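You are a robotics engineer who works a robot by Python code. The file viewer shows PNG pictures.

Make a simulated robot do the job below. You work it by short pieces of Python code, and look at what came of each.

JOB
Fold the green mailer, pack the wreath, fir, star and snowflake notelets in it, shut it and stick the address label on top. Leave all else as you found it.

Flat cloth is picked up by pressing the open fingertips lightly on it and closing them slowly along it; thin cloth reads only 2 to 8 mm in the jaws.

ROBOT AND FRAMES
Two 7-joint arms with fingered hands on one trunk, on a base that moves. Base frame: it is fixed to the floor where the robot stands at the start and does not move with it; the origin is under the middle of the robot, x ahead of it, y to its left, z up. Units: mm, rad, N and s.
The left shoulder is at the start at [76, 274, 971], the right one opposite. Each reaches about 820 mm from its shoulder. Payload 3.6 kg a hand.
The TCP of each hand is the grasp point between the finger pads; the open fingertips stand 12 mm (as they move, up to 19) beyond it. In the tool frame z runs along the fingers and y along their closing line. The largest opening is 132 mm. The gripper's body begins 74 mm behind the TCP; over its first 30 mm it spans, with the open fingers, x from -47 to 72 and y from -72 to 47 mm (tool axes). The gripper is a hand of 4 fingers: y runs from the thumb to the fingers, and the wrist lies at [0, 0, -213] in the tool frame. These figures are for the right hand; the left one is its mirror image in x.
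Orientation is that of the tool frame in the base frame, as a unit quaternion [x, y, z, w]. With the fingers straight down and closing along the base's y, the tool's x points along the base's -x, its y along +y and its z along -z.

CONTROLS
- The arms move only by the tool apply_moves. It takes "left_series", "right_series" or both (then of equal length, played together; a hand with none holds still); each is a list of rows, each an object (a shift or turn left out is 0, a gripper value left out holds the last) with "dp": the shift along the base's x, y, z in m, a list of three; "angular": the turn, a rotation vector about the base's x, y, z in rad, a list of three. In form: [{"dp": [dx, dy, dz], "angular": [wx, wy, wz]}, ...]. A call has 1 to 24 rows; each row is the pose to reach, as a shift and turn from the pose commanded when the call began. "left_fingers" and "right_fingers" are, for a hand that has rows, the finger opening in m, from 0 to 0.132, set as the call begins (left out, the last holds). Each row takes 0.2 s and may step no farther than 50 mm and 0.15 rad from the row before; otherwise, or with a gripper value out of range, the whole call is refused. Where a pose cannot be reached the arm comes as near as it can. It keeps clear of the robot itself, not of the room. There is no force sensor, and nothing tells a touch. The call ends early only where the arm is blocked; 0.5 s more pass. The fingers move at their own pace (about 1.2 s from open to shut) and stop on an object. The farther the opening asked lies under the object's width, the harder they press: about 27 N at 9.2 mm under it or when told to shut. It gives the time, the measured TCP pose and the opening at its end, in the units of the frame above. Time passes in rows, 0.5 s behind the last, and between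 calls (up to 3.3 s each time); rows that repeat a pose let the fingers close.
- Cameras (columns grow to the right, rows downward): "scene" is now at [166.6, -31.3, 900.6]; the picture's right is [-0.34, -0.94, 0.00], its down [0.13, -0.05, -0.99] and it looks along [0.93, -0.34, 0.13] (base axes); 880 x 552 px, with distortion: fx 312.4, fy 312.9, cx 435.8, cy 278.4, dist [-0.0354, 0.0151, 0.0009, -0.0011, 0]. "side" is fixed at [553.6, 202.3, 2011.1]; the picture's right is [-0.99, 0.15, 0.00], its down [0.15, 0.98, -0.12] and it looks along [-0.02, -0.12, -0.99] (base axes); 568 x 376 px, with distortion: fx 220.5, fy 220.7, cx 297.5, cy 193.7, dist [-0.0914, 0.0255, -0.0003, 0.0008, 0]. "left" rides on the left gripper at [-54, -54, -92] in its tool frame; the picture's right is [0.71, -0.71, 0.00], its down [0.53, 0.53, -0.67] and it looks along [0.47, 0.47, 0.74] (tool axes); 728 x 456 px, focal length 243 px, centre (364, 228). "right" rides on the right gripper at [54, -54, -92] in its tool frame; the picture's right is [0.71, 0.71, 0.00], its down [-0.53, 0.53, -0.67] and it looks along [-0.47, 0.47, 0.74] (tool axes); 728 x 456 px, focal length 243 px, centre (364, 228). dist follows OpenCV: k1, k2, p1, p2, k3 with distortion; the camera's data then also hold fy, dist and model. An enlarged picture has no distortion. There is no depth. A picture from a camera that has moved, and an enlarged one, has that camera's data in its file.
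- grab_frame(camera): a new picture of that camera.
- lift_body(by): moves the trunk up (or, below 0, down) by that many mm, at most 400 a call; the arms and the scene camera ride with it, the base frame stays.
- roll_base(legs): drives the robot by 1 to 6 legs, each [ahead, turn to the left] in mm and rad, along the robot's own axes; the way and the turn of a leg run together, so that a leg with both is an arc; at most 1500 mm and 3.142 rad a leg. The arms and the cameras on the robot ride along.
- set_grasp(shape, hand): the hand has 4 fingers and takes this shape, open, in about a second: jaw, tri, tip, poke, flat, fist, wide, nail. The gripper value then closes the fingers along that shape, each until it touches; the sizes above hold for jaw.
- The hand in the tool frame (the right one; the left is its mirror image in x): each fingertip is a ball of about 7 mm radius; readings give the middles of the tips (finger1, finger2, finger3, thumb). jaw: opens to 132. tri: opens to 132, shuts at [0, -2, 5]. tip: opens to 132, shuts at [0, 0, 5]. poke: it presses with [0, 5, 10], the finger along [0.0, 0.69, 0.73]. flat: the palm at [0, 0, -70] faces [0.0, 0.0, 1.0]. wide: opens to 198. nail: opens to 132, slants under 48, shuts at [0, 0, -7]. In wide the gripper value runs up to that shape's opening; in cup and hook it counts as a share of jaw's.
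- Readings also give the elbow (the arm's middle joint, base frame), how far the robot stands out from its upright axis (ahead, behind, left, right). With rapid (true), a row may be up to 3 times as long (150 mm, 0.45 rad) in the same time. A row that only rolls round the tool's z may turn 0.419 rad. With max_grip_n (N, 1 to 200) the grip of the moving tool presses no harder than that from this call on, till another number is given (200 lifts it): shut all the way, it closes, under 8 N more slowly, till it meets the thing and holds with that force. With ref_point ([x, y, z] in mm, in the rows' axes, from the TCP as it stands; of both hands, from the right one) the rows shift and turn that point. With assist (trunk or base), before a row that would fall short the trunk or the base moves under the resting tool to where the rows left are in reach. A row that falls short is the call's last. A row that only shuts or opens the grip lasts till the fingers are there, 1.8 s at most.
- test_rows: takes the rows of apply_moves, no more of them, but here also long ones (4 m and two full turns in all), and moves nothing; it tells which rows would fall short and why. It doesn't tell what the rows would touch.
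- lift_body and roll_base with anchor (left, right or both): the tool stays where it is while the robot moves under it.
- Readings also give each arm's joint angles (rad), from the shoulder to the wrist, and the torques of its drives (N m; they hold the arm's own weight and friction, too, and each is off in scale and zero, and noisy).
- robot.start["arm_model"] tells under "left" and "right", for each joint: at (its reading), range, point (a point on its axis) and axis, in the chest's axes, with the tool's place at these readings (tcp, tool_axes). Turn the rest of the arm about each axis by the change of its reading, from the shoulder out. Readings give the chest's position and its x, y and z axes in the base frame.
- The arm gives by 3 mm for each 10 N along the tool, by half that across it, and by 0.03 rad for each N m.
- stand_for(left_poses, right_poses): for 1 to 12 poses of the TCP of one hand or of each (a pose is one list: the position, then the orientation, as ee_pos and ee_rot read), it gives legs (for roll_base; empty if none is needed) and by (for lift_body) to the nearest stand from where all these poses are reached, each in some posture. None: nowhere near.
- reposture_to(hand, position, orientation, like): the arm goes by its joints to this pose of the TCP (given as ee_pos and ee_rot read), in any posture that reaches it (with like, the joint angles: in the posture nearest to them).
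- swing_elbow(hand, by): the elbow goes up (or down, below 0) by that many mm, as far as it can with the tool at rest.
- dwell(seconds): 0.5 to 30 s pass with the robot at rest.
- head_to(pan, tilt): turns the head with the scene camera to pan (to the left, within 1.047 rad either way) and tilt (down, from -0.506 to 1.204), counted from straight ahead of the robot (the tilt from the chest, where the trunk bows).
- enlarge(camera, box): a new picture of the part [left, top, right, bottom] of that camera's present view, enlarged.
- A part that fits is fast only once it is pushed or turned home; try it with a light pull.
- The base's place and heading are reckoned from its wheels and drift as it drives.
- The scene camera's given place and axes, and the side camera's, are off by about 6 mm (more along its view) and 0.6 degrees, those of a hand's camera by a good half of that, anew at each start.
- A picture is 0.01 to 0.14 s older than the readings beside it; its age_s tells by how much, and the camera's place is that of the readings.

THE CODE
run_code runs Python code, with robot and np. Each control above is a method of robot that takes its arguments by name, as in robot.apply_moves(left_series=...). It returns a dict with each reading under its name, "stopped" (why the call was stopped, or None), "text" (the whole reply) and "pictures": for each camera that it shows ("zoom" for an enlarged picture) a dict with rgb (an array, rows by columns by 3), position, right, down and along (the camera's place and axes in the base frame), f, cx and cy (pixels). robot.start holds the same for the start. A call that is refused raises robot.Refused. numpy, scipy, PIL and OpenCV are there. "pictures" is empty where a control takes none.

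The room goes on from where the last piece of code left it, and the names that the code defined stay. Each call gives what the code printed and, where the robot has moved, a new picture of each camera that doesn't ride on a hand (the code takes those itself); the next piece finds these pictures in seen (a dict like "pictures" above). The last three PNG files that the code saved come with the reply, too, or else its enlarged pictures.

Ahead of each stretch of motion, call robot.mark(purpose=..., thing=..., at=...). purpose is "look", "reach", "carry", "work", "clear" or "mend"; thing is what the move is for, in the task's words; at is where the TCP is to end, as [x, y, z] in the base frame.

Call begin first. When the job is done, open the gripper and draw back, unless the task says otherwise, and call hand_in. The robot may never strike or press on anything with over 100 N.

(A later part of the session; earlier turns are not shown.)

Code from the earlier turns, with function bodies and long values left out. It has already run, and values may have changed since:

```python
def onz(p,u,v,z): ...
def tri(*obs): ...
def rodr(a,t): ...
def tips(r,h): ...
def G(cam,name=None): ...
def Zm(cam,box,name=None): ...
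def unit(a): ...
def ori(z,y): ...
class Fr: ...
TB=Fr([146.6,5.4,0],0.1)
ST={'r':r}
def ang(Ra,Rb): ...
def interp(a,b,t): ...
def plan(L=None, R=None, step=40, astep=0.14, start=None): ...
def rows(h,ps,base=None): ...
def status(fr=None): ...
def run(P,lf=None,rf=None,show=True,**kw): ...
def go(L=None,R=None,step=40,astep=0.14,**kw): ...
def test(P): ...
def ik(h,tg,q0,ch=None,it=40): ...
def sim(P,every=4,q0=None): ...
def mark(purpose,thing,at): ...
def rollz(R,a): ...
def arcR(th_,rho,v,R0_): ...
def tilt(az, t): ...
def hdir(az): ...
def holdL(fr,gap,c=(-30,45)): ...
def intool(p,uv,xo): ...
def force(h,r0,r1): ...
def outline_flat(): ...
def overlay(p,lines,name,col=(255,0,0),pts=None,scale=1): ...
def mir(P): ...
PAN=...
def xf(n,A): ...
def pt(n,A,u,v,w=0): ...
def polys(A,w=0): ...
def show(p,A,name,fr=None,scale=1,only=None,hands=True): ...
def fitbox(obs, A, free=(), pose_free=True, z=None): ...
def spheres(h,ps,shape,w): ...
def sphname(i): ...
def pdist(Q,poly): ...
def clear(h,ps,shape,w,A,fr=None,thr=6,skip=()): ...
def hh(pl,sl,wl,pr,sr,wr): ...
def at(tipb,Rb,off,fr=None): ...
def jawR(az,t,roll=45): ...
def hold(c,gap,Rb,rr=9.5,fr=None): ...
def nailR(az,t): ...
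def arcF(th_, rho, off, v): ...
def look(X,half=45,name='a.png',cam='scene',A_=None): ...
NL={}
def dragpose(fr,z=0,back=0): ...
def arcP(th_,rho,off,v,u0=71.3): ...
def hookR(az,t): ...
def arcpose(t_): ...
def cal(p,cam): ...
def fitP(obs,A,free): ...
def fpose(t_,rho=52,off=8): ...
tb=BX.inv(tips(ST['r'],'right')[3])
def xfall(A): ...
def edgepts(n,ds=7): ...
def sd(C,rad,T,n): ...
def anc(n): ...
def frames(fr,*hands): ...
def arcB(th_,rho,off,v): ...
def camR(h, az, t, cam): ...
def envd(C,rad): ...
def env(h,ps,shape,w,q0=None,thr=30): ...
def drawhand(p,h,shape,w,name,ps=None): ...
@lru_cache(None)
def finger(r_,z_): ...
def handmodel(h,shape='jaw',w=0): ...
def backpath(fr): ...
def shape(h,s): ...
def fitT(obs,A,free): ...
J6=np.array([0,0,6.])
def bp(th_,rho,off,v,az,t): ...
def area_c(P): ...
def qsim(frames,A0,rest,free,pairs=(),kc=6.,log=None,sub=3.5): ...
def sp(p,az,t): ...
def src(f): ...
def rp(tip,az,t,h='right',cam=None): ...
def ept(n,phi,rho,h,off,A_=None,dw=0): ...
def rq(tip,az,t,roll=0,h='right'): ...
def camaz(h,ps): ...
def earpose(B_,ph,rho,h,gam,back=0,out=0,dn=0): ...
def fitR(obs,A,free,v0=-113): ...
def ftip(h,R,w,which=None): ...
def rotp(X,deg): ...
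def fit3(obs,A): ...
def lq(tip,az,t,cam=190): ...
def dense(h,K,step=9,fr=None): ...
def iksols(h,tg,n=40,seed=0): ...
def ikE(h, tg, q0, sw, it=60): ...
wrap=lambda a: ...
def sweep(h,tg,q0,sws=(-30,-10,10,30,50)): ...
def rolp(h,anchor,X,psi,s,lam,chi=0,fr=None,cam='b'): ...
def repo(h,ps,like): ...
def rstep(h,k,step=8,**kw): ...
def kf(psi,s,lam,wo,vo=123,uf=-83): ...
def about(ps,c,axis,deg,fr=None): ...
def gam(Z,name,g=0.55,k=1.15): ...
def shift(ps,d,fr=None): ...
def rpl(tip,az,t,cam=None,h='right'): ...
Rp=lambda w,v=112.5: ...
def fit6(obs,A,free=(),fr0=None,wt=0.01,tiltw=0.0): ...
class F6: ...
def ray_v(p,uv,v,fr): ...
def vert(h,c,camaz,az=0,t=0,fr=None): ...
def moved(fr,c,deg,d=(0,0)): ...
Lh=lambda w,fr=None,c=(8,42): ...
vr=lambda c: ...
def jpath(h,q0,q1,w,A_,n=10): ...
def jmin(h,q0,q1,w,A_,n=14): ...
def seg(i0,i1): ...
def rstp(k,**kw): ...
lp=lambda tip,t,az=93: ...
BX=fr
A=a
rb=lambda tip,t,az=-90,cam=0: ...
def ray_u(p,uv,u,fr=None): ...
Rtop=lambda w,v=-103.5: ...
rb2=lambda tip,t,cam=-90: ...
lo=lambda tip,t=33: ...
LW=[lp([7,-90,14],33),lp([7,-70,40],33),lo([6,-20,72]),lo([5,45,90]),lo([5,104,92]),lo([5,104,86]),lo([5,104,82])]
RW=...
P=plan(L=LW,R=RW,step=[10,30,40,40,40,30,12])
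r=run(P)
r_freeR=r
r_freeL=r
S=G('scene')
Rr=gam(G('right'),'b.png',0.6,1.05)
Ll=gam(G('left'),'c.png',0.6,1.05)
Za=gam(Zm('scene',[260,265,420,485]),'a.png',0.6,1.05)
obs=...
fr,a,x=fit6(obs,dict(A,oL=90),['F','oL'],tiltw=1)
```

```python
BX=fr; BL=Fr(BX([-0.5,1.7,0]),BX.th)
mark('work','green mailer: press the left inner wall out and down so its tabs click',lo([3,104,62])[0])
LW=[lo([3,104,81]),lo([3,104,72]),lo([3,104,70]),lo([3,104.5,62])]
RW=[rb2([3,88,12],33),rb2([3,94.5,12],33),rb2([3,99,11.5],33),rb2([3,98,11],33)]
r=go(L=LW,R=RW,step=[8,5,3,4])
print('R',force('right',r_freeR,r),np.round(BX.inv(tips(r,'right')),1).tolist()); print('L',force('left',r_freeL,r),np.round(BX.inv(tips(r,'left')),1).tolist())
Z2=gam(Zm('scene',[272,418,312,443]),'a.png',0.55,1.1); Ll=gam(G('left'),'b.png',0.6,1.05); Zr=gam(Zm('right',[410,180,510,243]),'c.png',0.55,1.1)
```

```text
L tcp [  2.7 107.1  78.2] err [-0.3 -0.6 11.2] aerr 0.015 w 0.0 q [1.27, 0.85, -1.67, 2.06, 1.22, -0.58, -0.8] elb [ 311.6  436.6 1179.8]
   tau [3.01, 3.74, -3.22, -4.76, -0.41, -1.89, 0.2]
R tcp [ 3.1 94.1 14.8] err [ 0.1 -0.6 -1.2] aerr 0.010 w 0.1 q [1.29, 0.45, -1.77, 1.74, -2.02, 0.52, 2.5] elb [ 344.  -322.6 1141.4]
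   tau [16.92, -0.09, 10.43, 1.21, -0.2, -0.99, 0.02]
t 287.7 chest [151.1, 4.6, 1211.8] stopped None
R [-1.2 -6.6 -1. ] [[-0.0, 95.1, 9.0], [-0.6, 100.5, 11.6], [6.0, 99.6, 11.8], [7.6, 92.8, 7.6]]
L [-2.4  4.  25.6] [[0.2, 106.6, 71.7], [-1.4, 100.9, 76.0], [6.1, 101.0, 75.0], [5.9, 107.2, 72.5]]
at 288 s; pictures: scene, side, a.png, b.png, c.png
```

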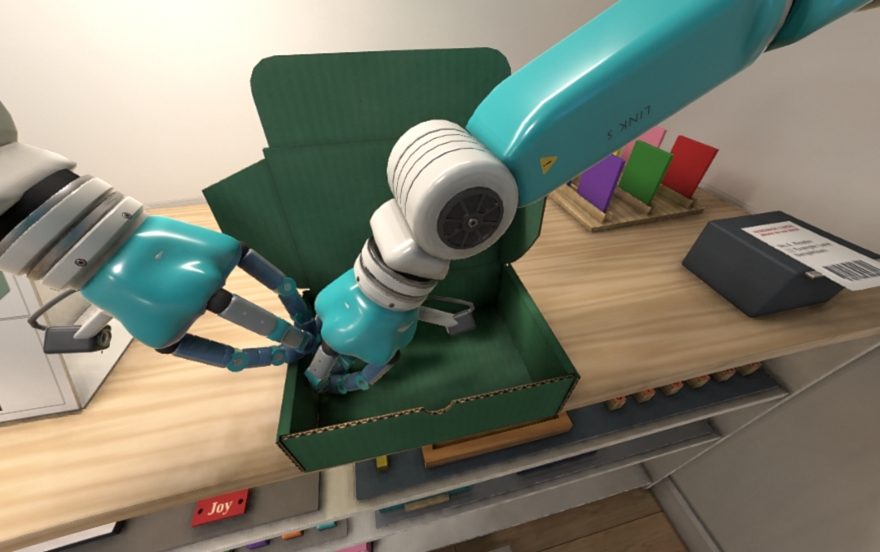

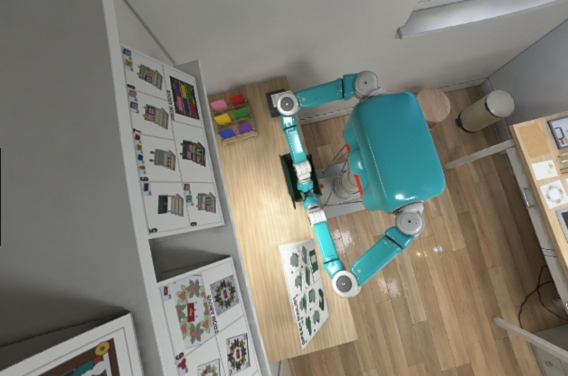

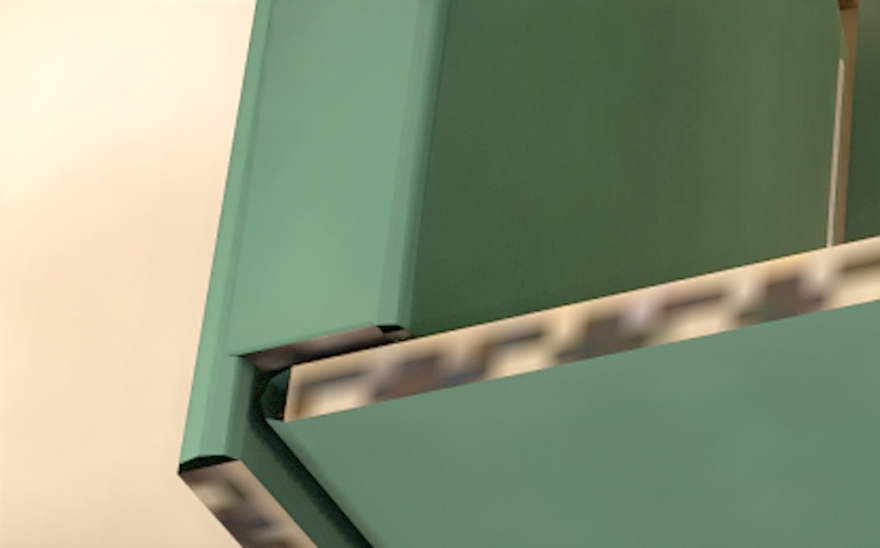

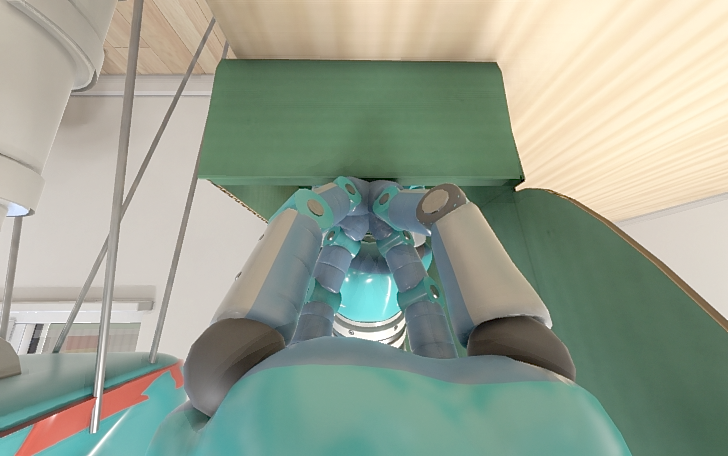

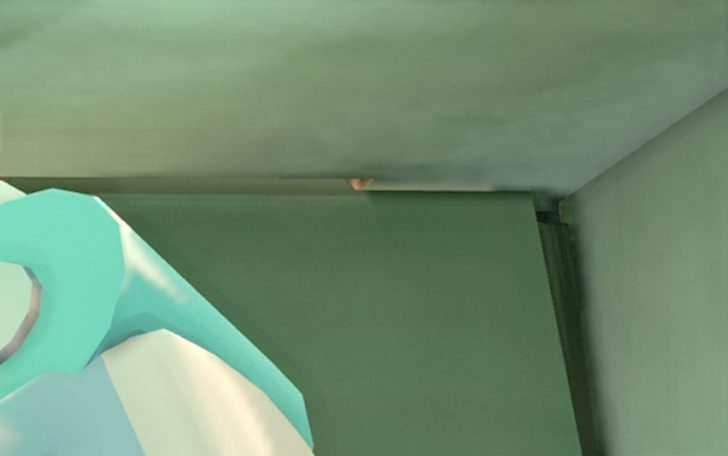

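```python
print({k:np.round(TB.inv(np.array(v)),1).tolist() if np.max(np.abs(np.array(v)[:,1]))<1e9 else v for k,v in NL.items()} if isinstance(NL,dict) else NL)
print(NL)
def tb(tip,az,t,cam,h='right',off=J6): return at(tip,camR(h,az,t,hdir(cam)),off,TB)
def vcam(ps,h='right'):
    sg=1 if h=='right' else -1; p,R=ps
    return dict(position=p+R@[54*sg,-54,-92],right=R@[.707,.707*sg,0],down=R@[-.527*sg,.527,-.667],along=R@[-.472*sg,.472,.745],f=243,cx=364,cy=228)
NC={'purple':(585,-395),'green':(590,-484),'red':(594,-573),'blue':(688,-389),'yellow':(695,-479),'pink':(697,-568)}
def vp(c,X): d=np.array(X)-c['position']; return np.round([364+243*(d@c['right'])/(d@c['along']),228+243*(d@c['down'])/(d@c['along'])])
for tip,az,t,cam in [((480,-545,940),180,5,-90),((500,-545,945),150,15,-90),((470,-560,935),120,15,-105),((520,-550,945),135,20,-100)]:
    p_=tb(tip,az,t,cam); c=vcam(p_); q,e,pts=ik('right',p_,ST['r']['right_joint angles'],it=100)
    print(tip,'cam',np.round(TB.inv(c['position'])),np.round(q,2).tolist(),round(e,1),'elb',np.round(TB.inv(pts[3])))
    print('   ',{k:(vp(c,TB([x_,y_,865])).tolist(),int(np.degrees(np.arcsin(-unit(TB.inv(c['position'])-[x_,y_,865])[1])))) for k,(x_,y_) in NC.items()})
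```

```text
Traceback (most recent call last):
  File "code244", line 1, in <module>
    print({k:np.round(TB.inv(np.array(v)),1).tolist() if np.max(np.abs(np.array(v)[:,1]))<1e9 else v for k,v in NL.items()} if isinstance(NL,dict) else NL)
                                                                       ~~~~~~~~~~~^^^^^
IndexError: too many indices for array: array is 1-dimensional, but 2 were indexed
at 288 s; pictures: none, as the robot has not moved
```

```python
print(NL)
def tb(tip,az,t,cam,h='right',off=J6): return at(tip,camR(h,az,t,hdir(cam)),off,TB)
def vcam(ps,h='right'):
    sg=1 if h=='right' else -1; p,R=ps
    return dict(position=p+R@[54*sg,-54,-92],right=R@[.707,.707*sg,0],down=R@[-.527*sg,.527,-.667],along=R@[-.472*sg,.472,.745],f=243,cx=364,cy=228)
NC={'purple':(585,-395),'green':(590,-484),'red':(594,-573),'blue':(688,-389),'yellow':(695,-479),'pink':(697,-568)}
def vp(c,X): d=np.array(X)-c['position']; return np.round([364+243*(d@c['right'])/(d@c['along']),228+243*(d@c['down'])/(d@c['along'])])
for tip,az,t,cam in [((480,-545,940),180,5,-90),((500,-545,945),150,15,-90),((470,-560,935),120,15,-105),((520,-550,945),135,20,-100)]:
    p_=tb(tip,az,t,cam); c=vcam(p_); q,e,pts=ik('right',p_,ST['r']['right_joint angles'],it=100)
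    print(tip,'cam',np.round(TB.inv(c['position'])),np.round(q,2).tolist(),round(e,1),'elb',np.round(TB.inv(pts[3])))
    print('   ',{k:(vp(c,TB([x_,y_,865])).tolist(),int(np.degrees(np.arcsin(-unit(TB.inv(c['position'])-[x_,y_,865])[1])))) for k,(x_,y_) in NC.items()})
D=G('side'); Zm('side',[200,60,320,160],'a.png')
```

```text
{'purple_f': array([ 730.2, -327. ,  911.5]), 'purple_b': array([ 803.8, -316. ,  910.9]), 'green_f': array([ 745.5, -415. ,  911.8]), 'green_b': array([ 816.1, -403.6,  911.6]), 'red_f': array([ 758. , -502.7,  912.2]), 'red_b': array([ 830. , -492.5,  911.7]), 'yellow_f': array([ 850.8, -400.5,  911. ]), 'yellow_b': array([ 919.2, -388.2,  911.6]), 'pink_f': array([ 859.5, -486.8,  912.4]), 'pink_b': array([ 932.8, -477.7,  911.3]), 'blue_f': array([ 832.6, -310.2,  912.1])}
(480, -545, 940) cam [ 471. -621. 1038.] [1.41, 1.45, -1.81, 1.38, -1.26, 1.03, 0.91] 0.0 elb [ 197. -548. 1277.]
    {'purple': ([281.0, 268.0], 47), 'green': ([254.0, 207.0], 33), 'red': ([210.0, 104.0], 12), 'blue': ([200.0, 266.0], 39), 'yellow': ([152.0, 206.0], 26), 'pink': ([78.0, 108.0], 10)}
(500, -545, 945) cam [ 476. -608. 1049.] [1.49, 1.46, -1.91, 1.51, -1.49, 0.88, 1.16] 0.1 elb [ 195. -547. 1289.]
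    {'purple': ([310.0, 279.0], 44), 'green': ([293.0, 214.0], 29), 'red': ([270.0, 116.0], 9), 'blue': ([235.0, 269.0], 37), 'yellow': ([205.0, 207.0], 24), 'pink': ([165.0, 117.0], 7)}
(470, -560, 935) cam [ 435. -610. 1043.] [1.54, 1.46, -2.0, 1.56, -1.57, 0.95, 1.49] 0.0 elb [ 195. -546. 1294.]
    {'purple': ([319.0, 320.0], 42), 'green': ([286.0, 262.0], 28), 'red': ([241.0, 183.0], 8), 'blue': ([251.0, 325.0], 35), 'yellow': ([211.0, 274.0], 22), 'pink': ([161.0, 206.0], 7)}
(520, -550, 945) cam [ 479. -599. 1051.] [1.56, 1.37, -2.01, 1.48, -1.61, 0.87, 1.47] 0.0 elb [ 217. -532. 1293.]
    {'purple': ([353.0, 304.0], 43), 'green': ([332.0, 239.0], 27), 'red': ([303.0, 148.0], 6), 'blue': ([281.0, 300.0], 36), 'yellow': ([251.0, 242.0], 22), 'pink': ([215.0, 165.0], 6)}
at 288 s; pictures: a.png
```

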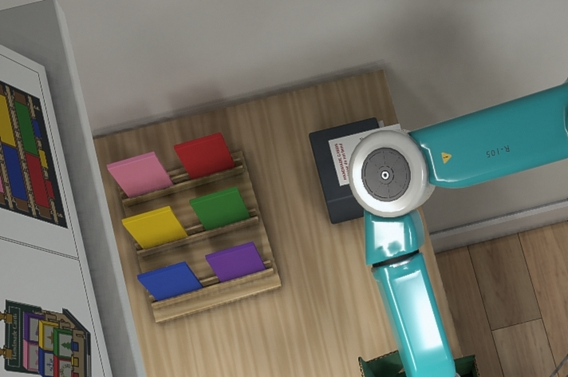

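```python
LA=tb((440,-472,945),180,4,-86)
LW=[lo([3,104.5,66]),lo([3,104.5,80]),lo([5,135,100]),lo([10,185,110])]
RW=[rb2([3,92,12],33),rb2([0,75,26],33),rb2([-8,35,70],31),rb2([-25,-50,112],24),tb((330,-260,935),-90,12,-90),LA]
P=plan(L=LW,R=RW,step=[7,14,40,45,48,48]); print(len(P['left']))
print([(hh(a_,'jaw',0,b_,'jaw',0),clear('right',b_,'jaw',0,A,thr=8)) for a_,b_ in zip(P['left'],P['right'])][:12])
env('left',P['left'],'jaw',0,thr=60); env('right',P['right'],'jaw',0,thr=60); test(P)
mark('look','notelets: their fronts, on the way to the rack',LA[0])
r=run(P)
Rr=G('right','b.png'); ZA=Zm('right',[40,60,300,290],'c.png')
```

```text
17
[('f210-f24 6', ['base:f111 3', 'eFL:f29 4', 'eBL:f39 4', 'oL:f29 7', 'iL:f29 1', 'table:f111 6']), ('f310-f34 12', []), ('f310-f35 18', []), ('f310-f36 45', []), ('f310-f37 77', []), ('f210-f38 120', []), ('f29-f38 164', []), ('f29-f38 208', []), ('f29-f37 248', []), ('f29-f37 287', []), ('f29-f35 326', []), ('f29-f35 364', [])]
left ik err 0.1 joint margins [1.64, 1.24, 0.86, 0.35, 1.33, 1.41, 1.85] {'table': '60@0 f111'}
right ik err 0.2 joint margins [1.32, 0.86, 0.55, 0.21, 0.85, 1.05, 0.49] {'disp': '60@15 f111', 'table': '6@0 f111'}
every row is in reach
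left fingertips at the last pose, as now bent (base frame): [[480.0, 179.0, 912.0], [479.0, 173.0, 915.0], [487.0, 174.0, 915.0], [486.0, 180.0, 912.0]]
right fingertips at the last pose, as now bent (base frame): [[629.0, -423.0, 945.0], [627.0, -417.0, 945.0], [634.0, -417.0, 945.0], [637.0, -424.0, 946.0]]
L tcp [  9.4 187.5 114.7] err [-0.6 -0.8 -0.3] aerr 0.004 w 0.0 q [1.33, 1.13, -1.71, 2.17, 1.52, -0.55, -1.14] elb [ 265.7  493.5 1229. ]
   tau [9.12, 5.27, 4.14, -1.59, 0.01, 0.34, 0.19]
R tcp [  87.  -425.6  149.3] err [-1.7 -0.9  1.1] aerr 0.008 w 0.1 q [1.6, 1.51, -1.98, 1.75, -1.37, 0.98, 1.15] elb [ 182.4 -551.  1309.8]
   tau [13.1, 2.85, 6.01, -1.07, -0.14, -0.02, -0.09]
t 291.9 chest [150.8, 5.0, 1212.0] stopped None
at 292 s; pictures: scene, side, b.png, c.png
```

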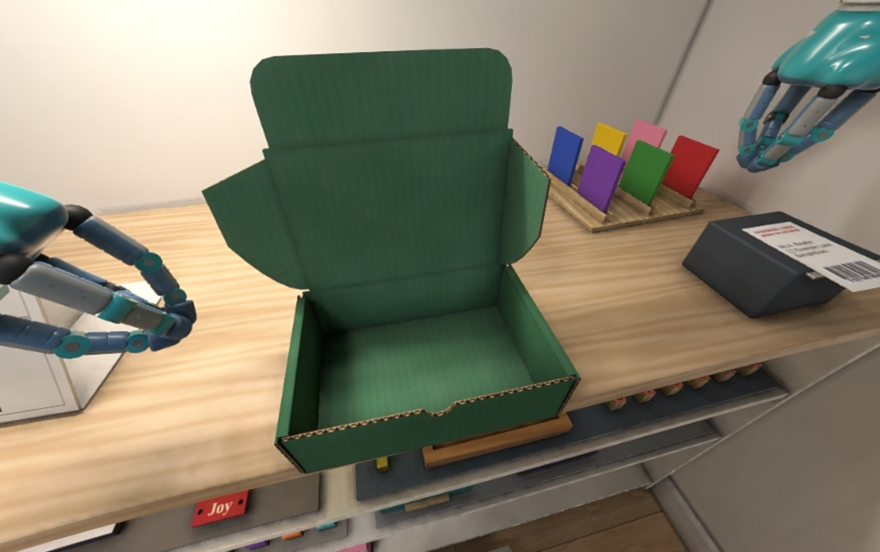

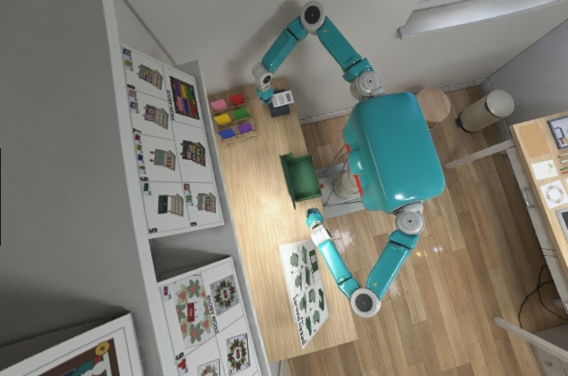

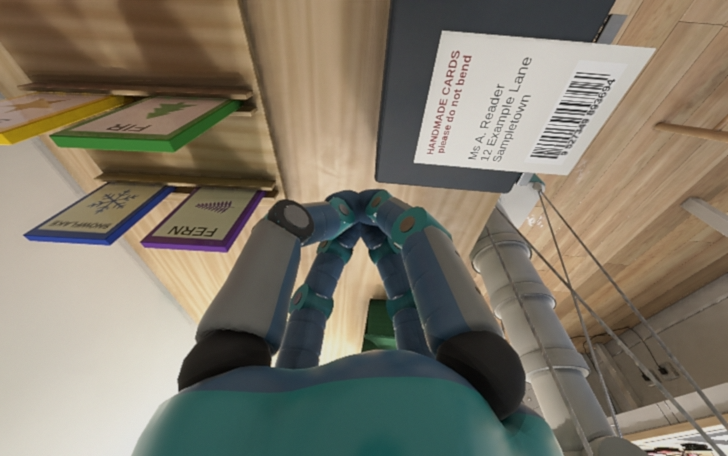

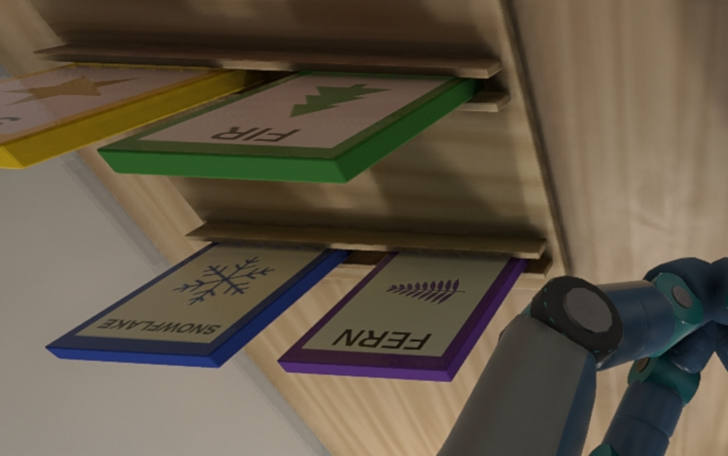

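```python
RA=Rr; ZLab=Zm('right',[400,10,680,210],'a.png'); ZLab2=Zm('right',[490,150,570,210],'b.png'); ZLab3=Zm('right',[570,0,670,70],'c.png')
for nm,uvs in dict(green=[(97,150),(335,157),(346,182),(113,171)],blue=[(45,347),(210,355),(218,368),(60,357)],purple=[(277,360),(447,368),(450,381),(288,371)]).items():
    print(nm,[np.round(TB.inv(onz(ZA,*uv,911.5)),1).tolist() for uv in uvs])
```

```text
green [[628.6, -479.5, 911.5], [553.9, -484.5, 911.5], [554.2, -476.7, 911.5], [628.9, -472.9, 911.5]]
blue [[728.6, -383.4, 911.5], [653.0, -388.5, 911.5], [654.9, -380.2, 911.5], [727.2, -377.4, 911.5]]
purple [[623.7, -389.4, 911.5], [548.9, -394.7, 911.5], [550.2, -386.3, 911.5], [622.5, -382.7, 911.5]]
at 292 s; pictures: a.png, b.png, c.png
```

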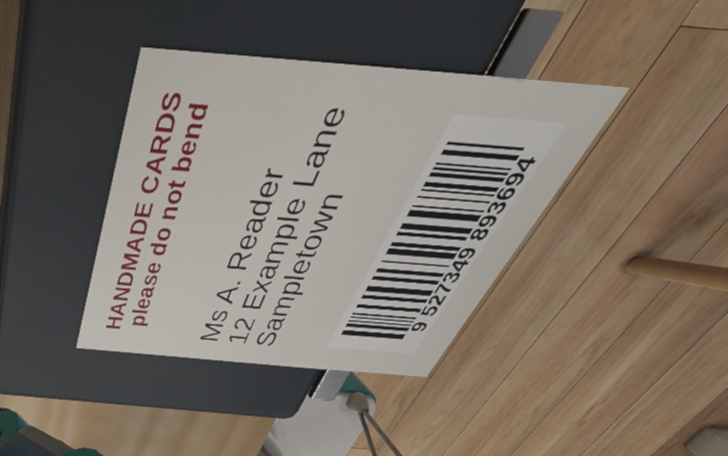

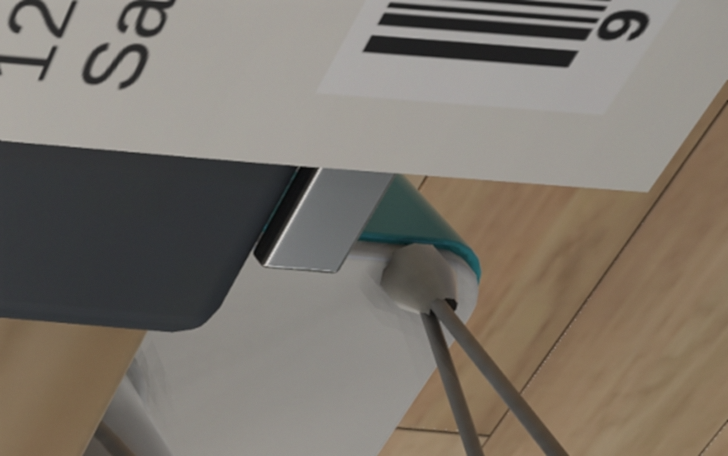

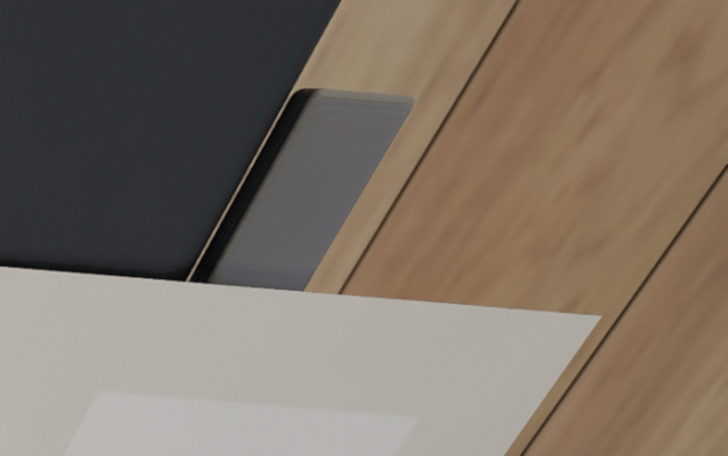

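```python
LB_=tb((500,-543,944),180,6,-88)
P=plan(R=[LB_],step=30); env('right',P['right'],'jaw',0,thr=60); test(P)
mark('look','notelets: fronts of the yellow, red and pink ones',LB_[0])
r=run(P)
RB=G('right','a.png'); ZB=Zm('right',[40,40,320,260],'b.png')
```

```text
right ik err 0.0 joint margins [1.4, 1.09, 0.59, 0.87, 1.54, 1.02, 1.93] {'notelets': '44@3 th11', 'wallR': '40@3 cam'}
every row is in reach
right fingertips at the last pose, as now bent (base frame): [[696.0, -488.0, 944.0], [694.0, -481.0, 944.0], [701.0, -482.0, 944.0], [703.0, -489.0, 945.0]]
L tcp [  9.3 187.8 114.9] err [-0.7 -0.4 -0.1] aerr 0.004 w 0.0 q [1.33, 1.13, -1.71, 2.17, 1.52, -0.55, -1.14] elb [ 265.6  497.2 1232.6]
   tau [9.09, 5.32, 4.02, -1.55, 0.03, 0.32, 0.18]
R tcp [ 146.3 -494.4  145.1] err [-1.1  2.3 -2.1] aerr 0.005 w 0.1 q [1.5, 1.39, -1.94, 1.31, -1.17, 0.98, 0.83] elb [ 213.7 -533.5 1287. ]
   tau [15.37, 4.71, 5.16, -1.78, -0.17, -0.03, -0.06]
t 293.1 chest [151.7, 5.1, 1212.5] stopped None
at 293 s; pictures: scene, side, a.png, b.png
```

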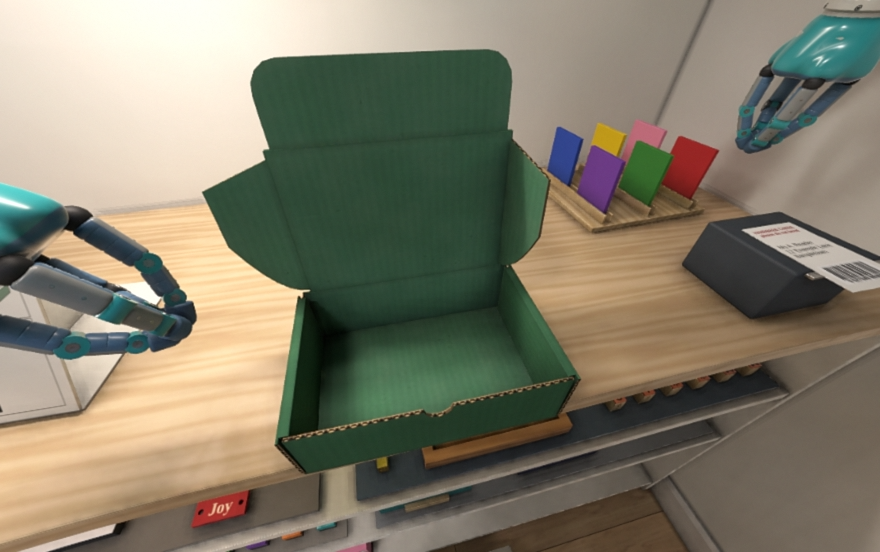

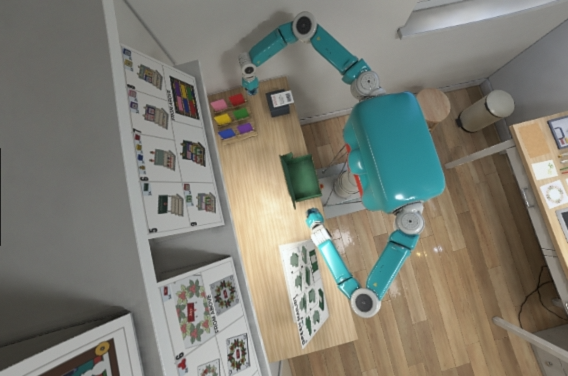

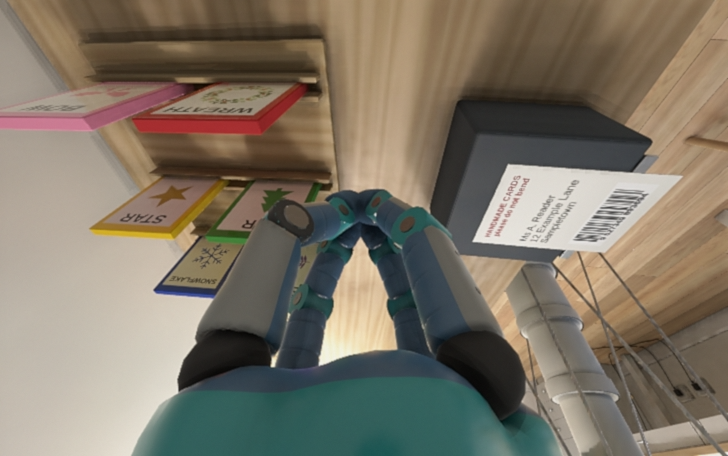

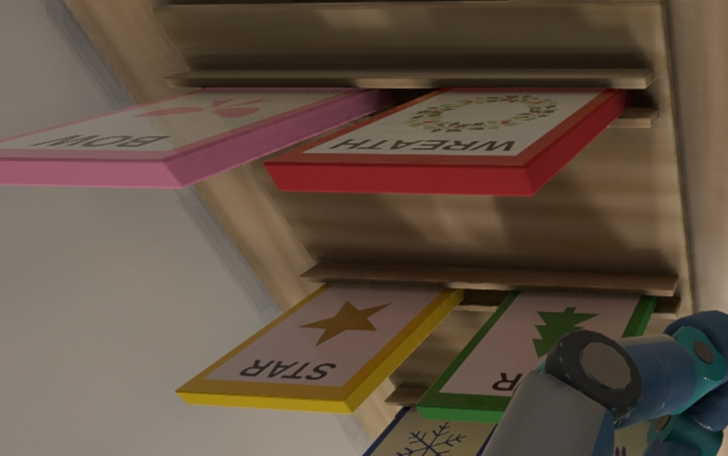

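```python
ZLb=Zm('right',[420,85,700,275],'a.png'); Zs=Zm('scene',[535,105,735,240],'b.png')
for nm,uvs in dict(red=[(263,162),(525,166),(533,196),(277,191)],yellow=[(175,390),(344,400),(353,414),(186,403)],pink=[(163,161),(183,189)],green=[(417,406),(424,419)]).items():
    print(nm,[np.round(TB.inv(onz(ZB,*uv,911.5)),1).tolist() for uv in uvs])
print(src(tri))
print('rail red',[np.round(TB.inv(onz(ZB,*uv,z_)),1).tolist() for uv,z_ in[((608,89),815),((627,91),815),((443,88),815)]])
print('green foot',[np.round(TB.inv(onz(ZA,*uv,815)),1).tolist() for uv in[(463,77),(298,71)]])
```

```text
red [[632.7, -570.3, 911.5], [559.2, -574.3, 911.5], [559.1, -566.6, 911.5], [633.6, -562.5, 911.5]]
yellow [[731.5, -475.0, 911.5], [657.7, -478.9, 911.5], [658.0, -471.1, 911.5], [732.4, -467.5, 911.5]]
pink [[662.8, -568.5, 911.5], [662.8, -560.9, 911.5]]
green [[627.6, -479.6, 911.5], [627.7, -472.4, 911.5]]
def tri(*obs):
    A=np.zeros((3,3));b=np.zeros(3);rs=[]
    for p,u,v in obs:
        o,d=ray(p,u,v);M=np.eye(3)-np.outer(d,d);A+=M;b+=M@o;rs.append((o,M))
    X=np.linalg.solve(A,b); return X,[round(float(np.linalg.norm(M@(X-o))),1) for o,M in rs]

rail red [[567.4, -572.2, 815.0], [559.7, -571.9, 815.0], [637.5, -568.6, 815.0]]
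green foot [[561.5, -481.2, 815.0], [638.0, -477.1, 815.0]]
at 293 s; pictures: a.png, b.png
```

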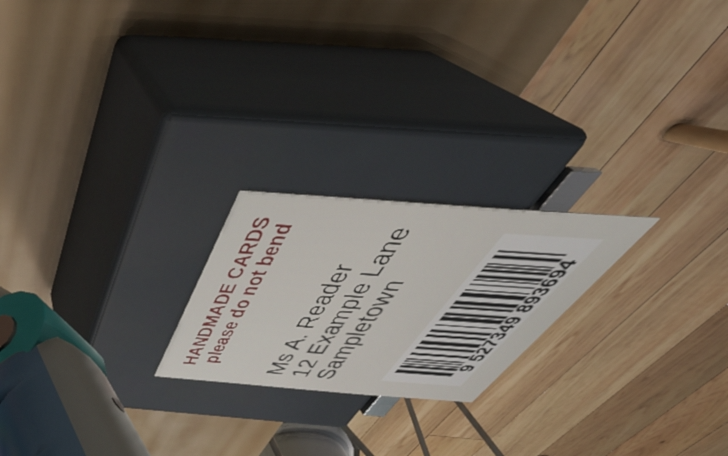

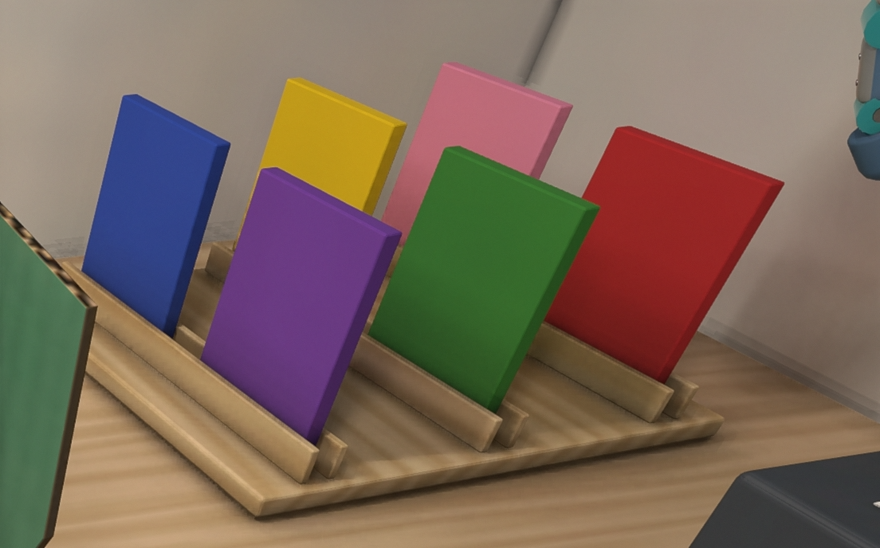

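```python
print([ (np.round(TB.inv(X),1).tolist(),e) for X,e in [tri((ZB,533,196),(Zs,771,180)),tri((ZB,353,414),(Zs,393,126)),tri((ZA,346,182),(Zs,586,208)),tri((ZA,218,368),(Zs,219,146))]])
print('label',[ (np.round(TB.inv(X),1).tolist(),e) for X,e in [tri((ZLab,141,47),(ZLb,240,190)),tri((ZLab,76,348),(ZLb,154,376)),tri((ZLab,428,376),(ZLb,471,401)),tri((ZLab,630,88),(ZLb,660,217))]])
S=G('scene'); Za=gam(Zm('scene',[265,255,595,480]),'a.png',0.7,1.05)
NW,NH,NT=74,104,7.6
NP={'red':(596.2,-568.4),'green':(591.4,-478.4),'yellow':(695,-473.1),'blue':(691,-382.4)}; NY=np.radians(3.1)
def npose(c): return TB([NP[c][0],NP[c][1],911.5]),TB.R@rodr([0,0,1],NY)       # origin: middle of the top edge; axes width, normal, up
def ngrip(beta,x0=0,d=19,cam='y'):
    b=np.radians(beta); z=np.array([np.sin(b),0,-np.cos(b)]); cd={'y':[0,1,0],'-x':[-np.cos(b),0,-np.sin(b)],'-y':[0,-1,0]}[cam]
    R=rollz(ori(z,-np.array(cd,float)),np.radians(-45)); return np.array([x0,0,-d])-R@[0,0,5.2],R
def comp(N,g): return N[0]+N[1]@g[0],N[1]@g[1]
for c,b0 in [('red',20),('green',5),('yellow',33),('blue',27)]:
    for cam in('y','-x'):
        o=[]
        for b in (b0-6,b0,b0+6):
            q,e,pts=ik('right',comp(npose(c),ngrip(b,-4 if b>15 else 0,18,cam)),[1.5,1.0,-1.9,0.8,-1.2,1.0,-2.2 if cam=='y' else 2.3],it=150); o.append((b,round(e,1),np.round(q[3:],2).tolist()))
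        print(c,cam,o)
```

```text
[([559.0, -566.9, 913.4], [0.8, 0.8]), ([657.5, -471.6, 911.9], [0.1, 0.1]), ([553.6, -477.1, 912.5], [0.2, 0.2]), ([651.6, -382.6, 912.7], [0.6, 0.6])]
label [([403.4, -543.2, 874.2], [0.1, 0.1]), ([402.6, -466.0, 874.2], [0.0, 0.0]), ([285.9, -466.8, 872.2], [0.3, 0.3]), ([286.9, -544.1, 872.4], [0.1, 0.1])]
red y [(14, np.float64(0.0), [0.59, -0.99, 0.98, -2.71]), (20, np.float64(0.1), [0.84, -1.02, 0.79, -2.62]), (26, np.float64(0.0), [0.98, -1.04, 0.63, -2.58])]
red -x [(14, np.float64(0.1), [0.59, -0.97, 0.97, 2.0]), (20, np.float64(0.1), [0.84, -1.01, 0.78, 2.09]), (26, np.float64(0.0), [0.98, -1.03, 0.62, 2.12])]
green y [(-1, np.float64(0.2), [0.47, -1.03, 1.26, -2.54]), (5, np.float64(0.0), [0.78, -1.08, 1.06, -2.41]), (11, np.float64(0.0), [0.98, -1.14, 0.9, -2.32])]
green -x [(-1, np.float64(0.1), [0.47, -1.01, 1.25, 2.17]), (5, np.float64(0.0), [0.78, -1.07, 1.06, 2.3]), (11, np.float64(0.0), [0.98, -1.12, 0.9, 2.39])]
yellow y [(27, np.float64(0.1), [0.41, -1.03, 0.79, -2.63]), (33, np.float64(0.0), [0.69, -1.1, 0.58, -2.48]), (39, np.float64(0.0), [0.84, -1.18, 0.41, -2.38])]
yellow -x [(27, np.float64(0.0), [0.41, -1.01, 0.79, 2.08]), (33, np.float64(0.0), [0.69, -1.08, 0.58, 2.22]), (39, np.float64(0.0), [0.84, -1.16, 0.4, 2.33])]
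blue y [(21, np.float64(0.0), [0.62, -1.14, 0.83, -2.29]), (27, np.float64(0.1), [0.84, -1.25, 0.64, -2.13]), (33, np.float64(0.0), [0.98, -1.38, 0.47, -1.94])]
blue -x [(21, np.float64(0.1), [0.62, -1.13, 0.82, 2.42]), (27, np.float64(0.1), [0.84, -1.23, 0.63, 2.58]), (33, np.float64(0.0), [0.98, -1.36, 0.46, 2.76])]
at 293 s; pictures: a.png
```

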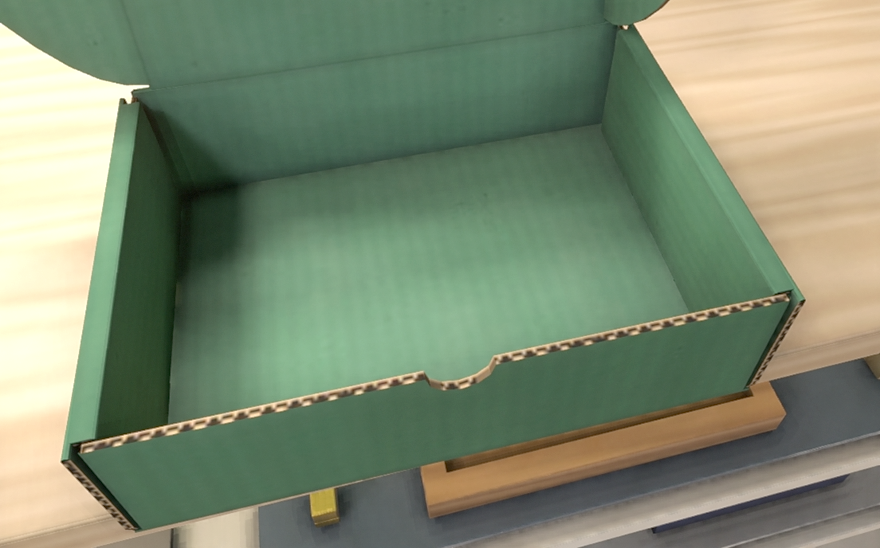

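```python
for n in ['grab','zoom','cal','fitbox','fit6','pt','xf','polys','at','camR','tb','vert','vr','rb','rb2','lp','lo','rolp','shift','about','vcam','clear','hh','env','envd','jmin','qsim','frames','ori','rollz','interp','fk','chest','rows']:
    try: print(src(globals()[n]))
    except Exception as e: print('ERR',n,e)
print(A); print(PAN); print(NP, NY); print(F6)
print(type(BX), BX.__dict__, BL.__dict__, TB.__dict__)
S=G('scene','a.png'); T=G('side','b.png')
```

```text
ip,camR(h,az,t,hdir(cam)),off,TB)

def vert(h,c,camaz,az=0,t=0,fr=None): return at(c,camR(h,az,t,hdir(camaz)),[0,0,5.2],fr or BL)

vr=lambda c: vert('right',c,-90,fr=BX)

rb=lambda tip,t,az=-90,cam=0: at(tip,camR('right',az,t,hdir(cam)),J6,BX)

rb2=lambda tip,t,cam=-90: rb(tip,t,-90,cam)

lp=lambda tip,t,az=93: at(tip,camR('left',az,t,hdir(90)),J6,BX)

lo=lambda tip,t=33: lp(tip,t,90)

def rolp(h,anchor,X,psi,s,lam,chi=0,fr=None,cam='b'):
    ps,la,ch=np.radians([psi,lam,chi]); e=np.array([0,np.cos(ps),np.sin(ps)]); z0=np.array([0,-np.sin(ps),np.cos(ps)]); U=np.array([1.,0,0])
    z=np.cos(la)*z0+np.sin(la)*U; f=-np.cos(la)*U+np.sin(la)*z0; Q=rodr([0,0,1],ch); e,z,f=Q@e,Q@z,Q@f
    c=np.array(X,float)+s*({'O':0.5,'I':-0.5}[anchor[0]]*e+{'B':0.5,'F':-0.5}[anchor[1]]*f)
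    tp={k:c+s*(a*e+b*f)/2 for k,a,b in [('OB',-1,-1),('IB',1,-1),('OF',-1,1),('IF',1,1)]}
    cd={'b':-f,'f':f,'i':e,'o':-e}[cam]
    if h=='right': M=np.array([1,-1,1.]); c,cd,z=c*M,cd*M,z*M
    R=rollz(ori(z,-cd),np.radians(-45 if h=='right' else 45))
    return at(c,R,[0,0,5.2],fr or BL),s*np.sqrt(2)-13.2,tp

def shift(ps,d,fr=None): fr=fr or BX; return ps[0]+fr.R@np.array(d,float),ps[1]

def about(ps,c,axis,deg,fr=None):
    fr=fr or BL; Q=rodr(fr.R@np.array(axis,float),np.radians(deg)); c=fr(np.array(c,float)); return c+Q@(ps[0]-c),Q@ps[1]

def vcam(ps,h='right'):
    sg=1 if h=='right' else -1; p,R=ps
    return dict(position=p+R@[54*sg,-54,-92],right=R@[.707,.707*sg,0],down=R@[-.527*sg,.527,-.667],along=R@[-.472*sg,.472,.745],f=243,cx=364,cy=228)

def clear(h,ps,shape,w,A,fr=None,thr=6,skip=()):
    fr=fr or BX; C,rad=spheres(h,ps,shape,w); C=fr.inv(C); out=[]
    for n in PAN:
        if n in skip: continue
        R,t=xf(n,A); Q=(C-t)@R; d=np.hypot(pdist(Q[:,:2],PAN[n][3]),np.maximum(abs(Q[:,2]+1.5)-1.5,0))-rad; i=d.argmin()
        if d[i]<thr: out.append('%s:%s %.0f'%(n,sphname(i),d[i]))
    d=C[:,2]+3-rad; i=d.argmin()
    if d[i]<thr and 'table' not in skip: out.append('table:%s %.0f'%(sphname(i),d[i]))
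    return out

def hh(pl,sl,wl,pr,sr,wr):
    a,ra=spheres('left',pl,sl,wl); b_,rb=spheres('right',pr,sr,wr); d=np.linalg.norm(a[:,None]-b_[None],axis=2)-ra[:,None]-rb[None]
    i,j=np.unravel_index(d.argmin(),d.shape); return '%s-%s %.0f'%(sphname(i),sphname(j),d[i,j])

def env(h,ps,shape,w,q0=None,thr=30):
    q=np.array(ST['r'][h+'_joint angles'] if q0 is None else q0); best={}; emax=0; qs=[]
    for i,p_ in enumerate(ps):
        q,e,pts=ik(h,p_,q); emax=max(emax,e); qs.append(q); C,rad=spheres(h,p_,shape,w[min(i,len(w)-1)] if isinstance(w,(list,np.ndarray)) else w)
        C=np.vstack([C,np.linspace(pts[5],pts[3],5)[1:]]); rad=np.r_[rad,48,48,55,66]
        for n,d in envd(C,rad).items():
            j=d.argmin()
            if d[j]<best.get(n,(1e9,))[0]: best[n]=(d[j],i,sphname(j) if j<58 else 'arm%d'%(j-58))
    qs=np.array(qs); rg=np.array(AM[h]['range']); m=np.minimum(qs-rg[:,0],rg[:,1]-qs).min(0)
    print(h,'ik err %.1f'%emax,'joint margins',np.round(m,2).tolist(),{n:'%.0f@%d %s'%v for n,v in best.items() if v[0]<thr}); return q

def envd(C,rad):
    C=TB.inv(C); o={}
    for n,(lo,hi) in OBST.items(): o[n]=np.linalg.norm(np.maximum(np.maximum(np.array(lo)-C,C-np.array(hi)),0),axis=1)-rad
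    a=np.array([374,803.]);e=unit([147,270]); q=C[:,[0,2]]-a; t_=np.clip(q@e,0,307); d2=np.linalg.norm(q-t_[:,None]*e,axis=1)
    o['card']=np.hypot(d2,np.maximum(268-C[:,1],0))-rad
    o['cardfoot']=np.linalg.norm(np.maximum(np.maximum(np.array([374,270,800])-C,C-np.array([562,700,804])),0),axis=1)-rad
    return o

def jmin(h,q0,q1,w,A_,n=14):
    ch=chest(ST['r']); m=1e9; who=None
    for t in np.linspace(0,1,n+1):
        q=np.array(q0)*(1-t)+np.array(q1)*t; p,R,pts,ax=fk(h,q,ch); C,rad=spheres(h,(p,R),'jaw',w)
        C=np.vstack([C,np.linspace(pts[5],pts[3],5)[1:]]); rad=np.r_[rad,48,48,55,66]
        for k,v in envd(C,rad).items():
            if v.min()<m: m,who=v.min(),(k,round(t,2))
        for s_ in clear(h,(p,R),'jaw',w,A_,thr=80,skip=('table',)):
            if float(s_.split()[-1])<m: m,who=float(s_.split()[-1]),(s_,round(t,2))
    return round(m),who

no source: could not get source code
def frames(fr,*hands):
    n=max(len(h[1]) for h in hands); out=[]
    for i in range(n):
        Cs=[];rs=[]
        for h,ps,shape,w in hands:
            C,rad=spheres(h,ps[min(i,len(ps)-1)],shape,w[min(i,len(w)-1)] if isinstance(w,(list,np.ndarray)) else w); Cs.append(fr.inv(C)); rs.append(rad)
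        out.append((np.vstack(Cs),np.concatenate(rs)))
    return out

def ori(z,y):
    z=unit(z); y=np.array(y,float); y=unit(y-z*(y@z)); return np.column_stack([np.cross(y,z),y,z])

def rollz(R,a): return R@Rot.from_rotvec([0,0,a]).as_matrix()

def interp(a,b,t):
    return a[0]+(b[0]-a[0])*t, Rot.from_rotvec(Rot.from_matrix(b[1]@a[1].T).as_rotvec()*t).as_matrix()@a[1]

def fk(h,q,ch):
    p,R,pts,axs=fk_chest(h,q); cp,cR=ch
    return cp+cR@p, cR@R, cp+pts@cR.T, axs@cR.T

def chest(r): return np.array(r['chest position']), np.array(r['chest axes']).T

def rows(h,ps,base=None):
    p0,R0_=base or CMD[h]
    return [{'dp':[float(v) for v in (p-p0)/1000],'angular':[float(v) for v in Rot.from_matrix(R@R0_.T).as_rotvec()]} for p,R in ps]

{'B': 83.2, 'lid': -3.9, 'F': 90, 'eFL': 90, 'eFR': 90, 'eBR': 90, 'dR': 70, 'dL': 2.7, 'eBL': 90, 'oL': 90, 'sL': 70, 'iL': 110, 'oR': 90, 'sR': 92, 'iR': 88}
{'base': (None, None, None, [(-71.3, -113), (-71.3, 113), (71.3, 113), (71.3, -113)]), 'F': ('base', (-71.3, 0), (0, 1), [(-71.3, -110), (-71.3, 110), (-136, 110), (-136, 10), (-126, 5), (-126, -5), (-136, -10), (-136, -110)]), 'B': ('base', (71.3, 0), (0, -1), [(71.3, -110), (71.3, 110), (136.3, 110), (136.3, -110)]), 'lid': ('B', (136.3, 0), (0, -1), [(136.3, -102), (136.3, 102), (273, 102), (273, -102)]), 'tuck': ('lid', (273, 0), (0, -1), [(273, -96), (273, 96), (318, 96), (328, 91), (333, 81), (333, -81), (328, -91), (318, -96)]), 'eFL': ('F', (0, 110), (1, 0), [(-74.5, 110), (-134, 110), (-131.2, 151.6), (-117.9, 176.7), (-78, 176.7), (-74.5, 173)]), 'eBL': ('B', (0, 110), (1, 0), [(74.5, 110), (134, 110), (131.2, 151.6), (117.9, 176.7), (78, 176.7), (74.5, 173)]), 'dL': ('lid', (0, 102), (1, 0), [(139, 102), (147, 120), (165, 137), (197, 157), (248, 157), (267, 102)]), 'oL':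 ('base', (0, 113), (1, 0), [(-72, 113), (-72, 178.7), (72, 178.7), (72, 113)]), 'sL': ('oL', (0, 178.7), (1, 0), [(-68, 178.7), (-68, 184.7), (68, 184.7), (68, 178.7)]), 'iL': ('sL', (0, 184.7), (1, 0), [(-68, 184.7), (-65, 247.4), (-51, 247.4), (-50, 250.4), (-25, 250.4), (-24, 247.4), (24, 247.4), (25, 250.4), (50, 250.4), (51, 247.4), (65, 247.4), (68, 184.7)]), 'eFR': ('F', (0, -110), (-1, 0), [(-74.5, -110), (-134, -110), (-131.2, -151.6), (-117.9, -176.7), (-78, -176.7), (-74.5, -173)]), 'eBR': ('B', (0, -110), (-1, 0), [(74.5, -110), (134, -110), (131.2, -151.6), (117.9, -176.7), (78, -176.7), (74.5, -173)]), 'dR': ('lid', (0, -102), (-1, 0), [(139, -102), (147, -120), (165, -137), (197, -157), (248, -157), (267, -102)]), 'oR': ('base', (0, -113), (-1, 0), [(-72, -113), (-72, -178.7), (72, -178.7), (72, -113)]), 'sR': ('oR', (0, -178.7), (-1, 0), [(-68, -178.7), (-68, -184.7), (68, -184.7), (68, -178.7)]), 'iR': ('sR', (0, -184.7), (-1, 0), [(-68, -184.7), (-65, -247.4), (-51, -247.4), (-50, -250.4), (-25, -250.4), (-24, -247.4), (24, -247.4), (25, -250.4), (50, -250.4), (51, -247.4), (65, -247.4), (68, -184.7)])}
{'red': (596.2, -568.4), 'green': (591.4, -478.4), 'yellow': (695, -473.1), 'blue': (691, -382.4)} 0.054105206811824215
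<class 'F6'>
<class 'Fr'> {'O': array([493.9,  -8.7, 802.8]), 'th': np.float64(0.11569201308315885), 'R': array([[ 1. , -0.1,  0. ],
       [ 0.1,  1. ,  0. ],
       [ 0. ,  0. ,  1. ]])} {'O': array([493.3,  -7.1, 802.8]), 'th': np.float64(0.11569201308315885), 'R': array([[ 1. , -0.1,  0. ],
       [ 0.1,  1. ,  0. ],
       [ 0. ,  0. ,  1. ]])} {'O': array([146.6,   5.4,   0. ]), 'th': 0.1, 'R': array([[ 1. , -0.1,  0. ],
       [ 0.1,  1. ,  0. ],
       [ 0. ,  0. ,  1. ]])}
at 293 s; pictures: a.png, b.png
```

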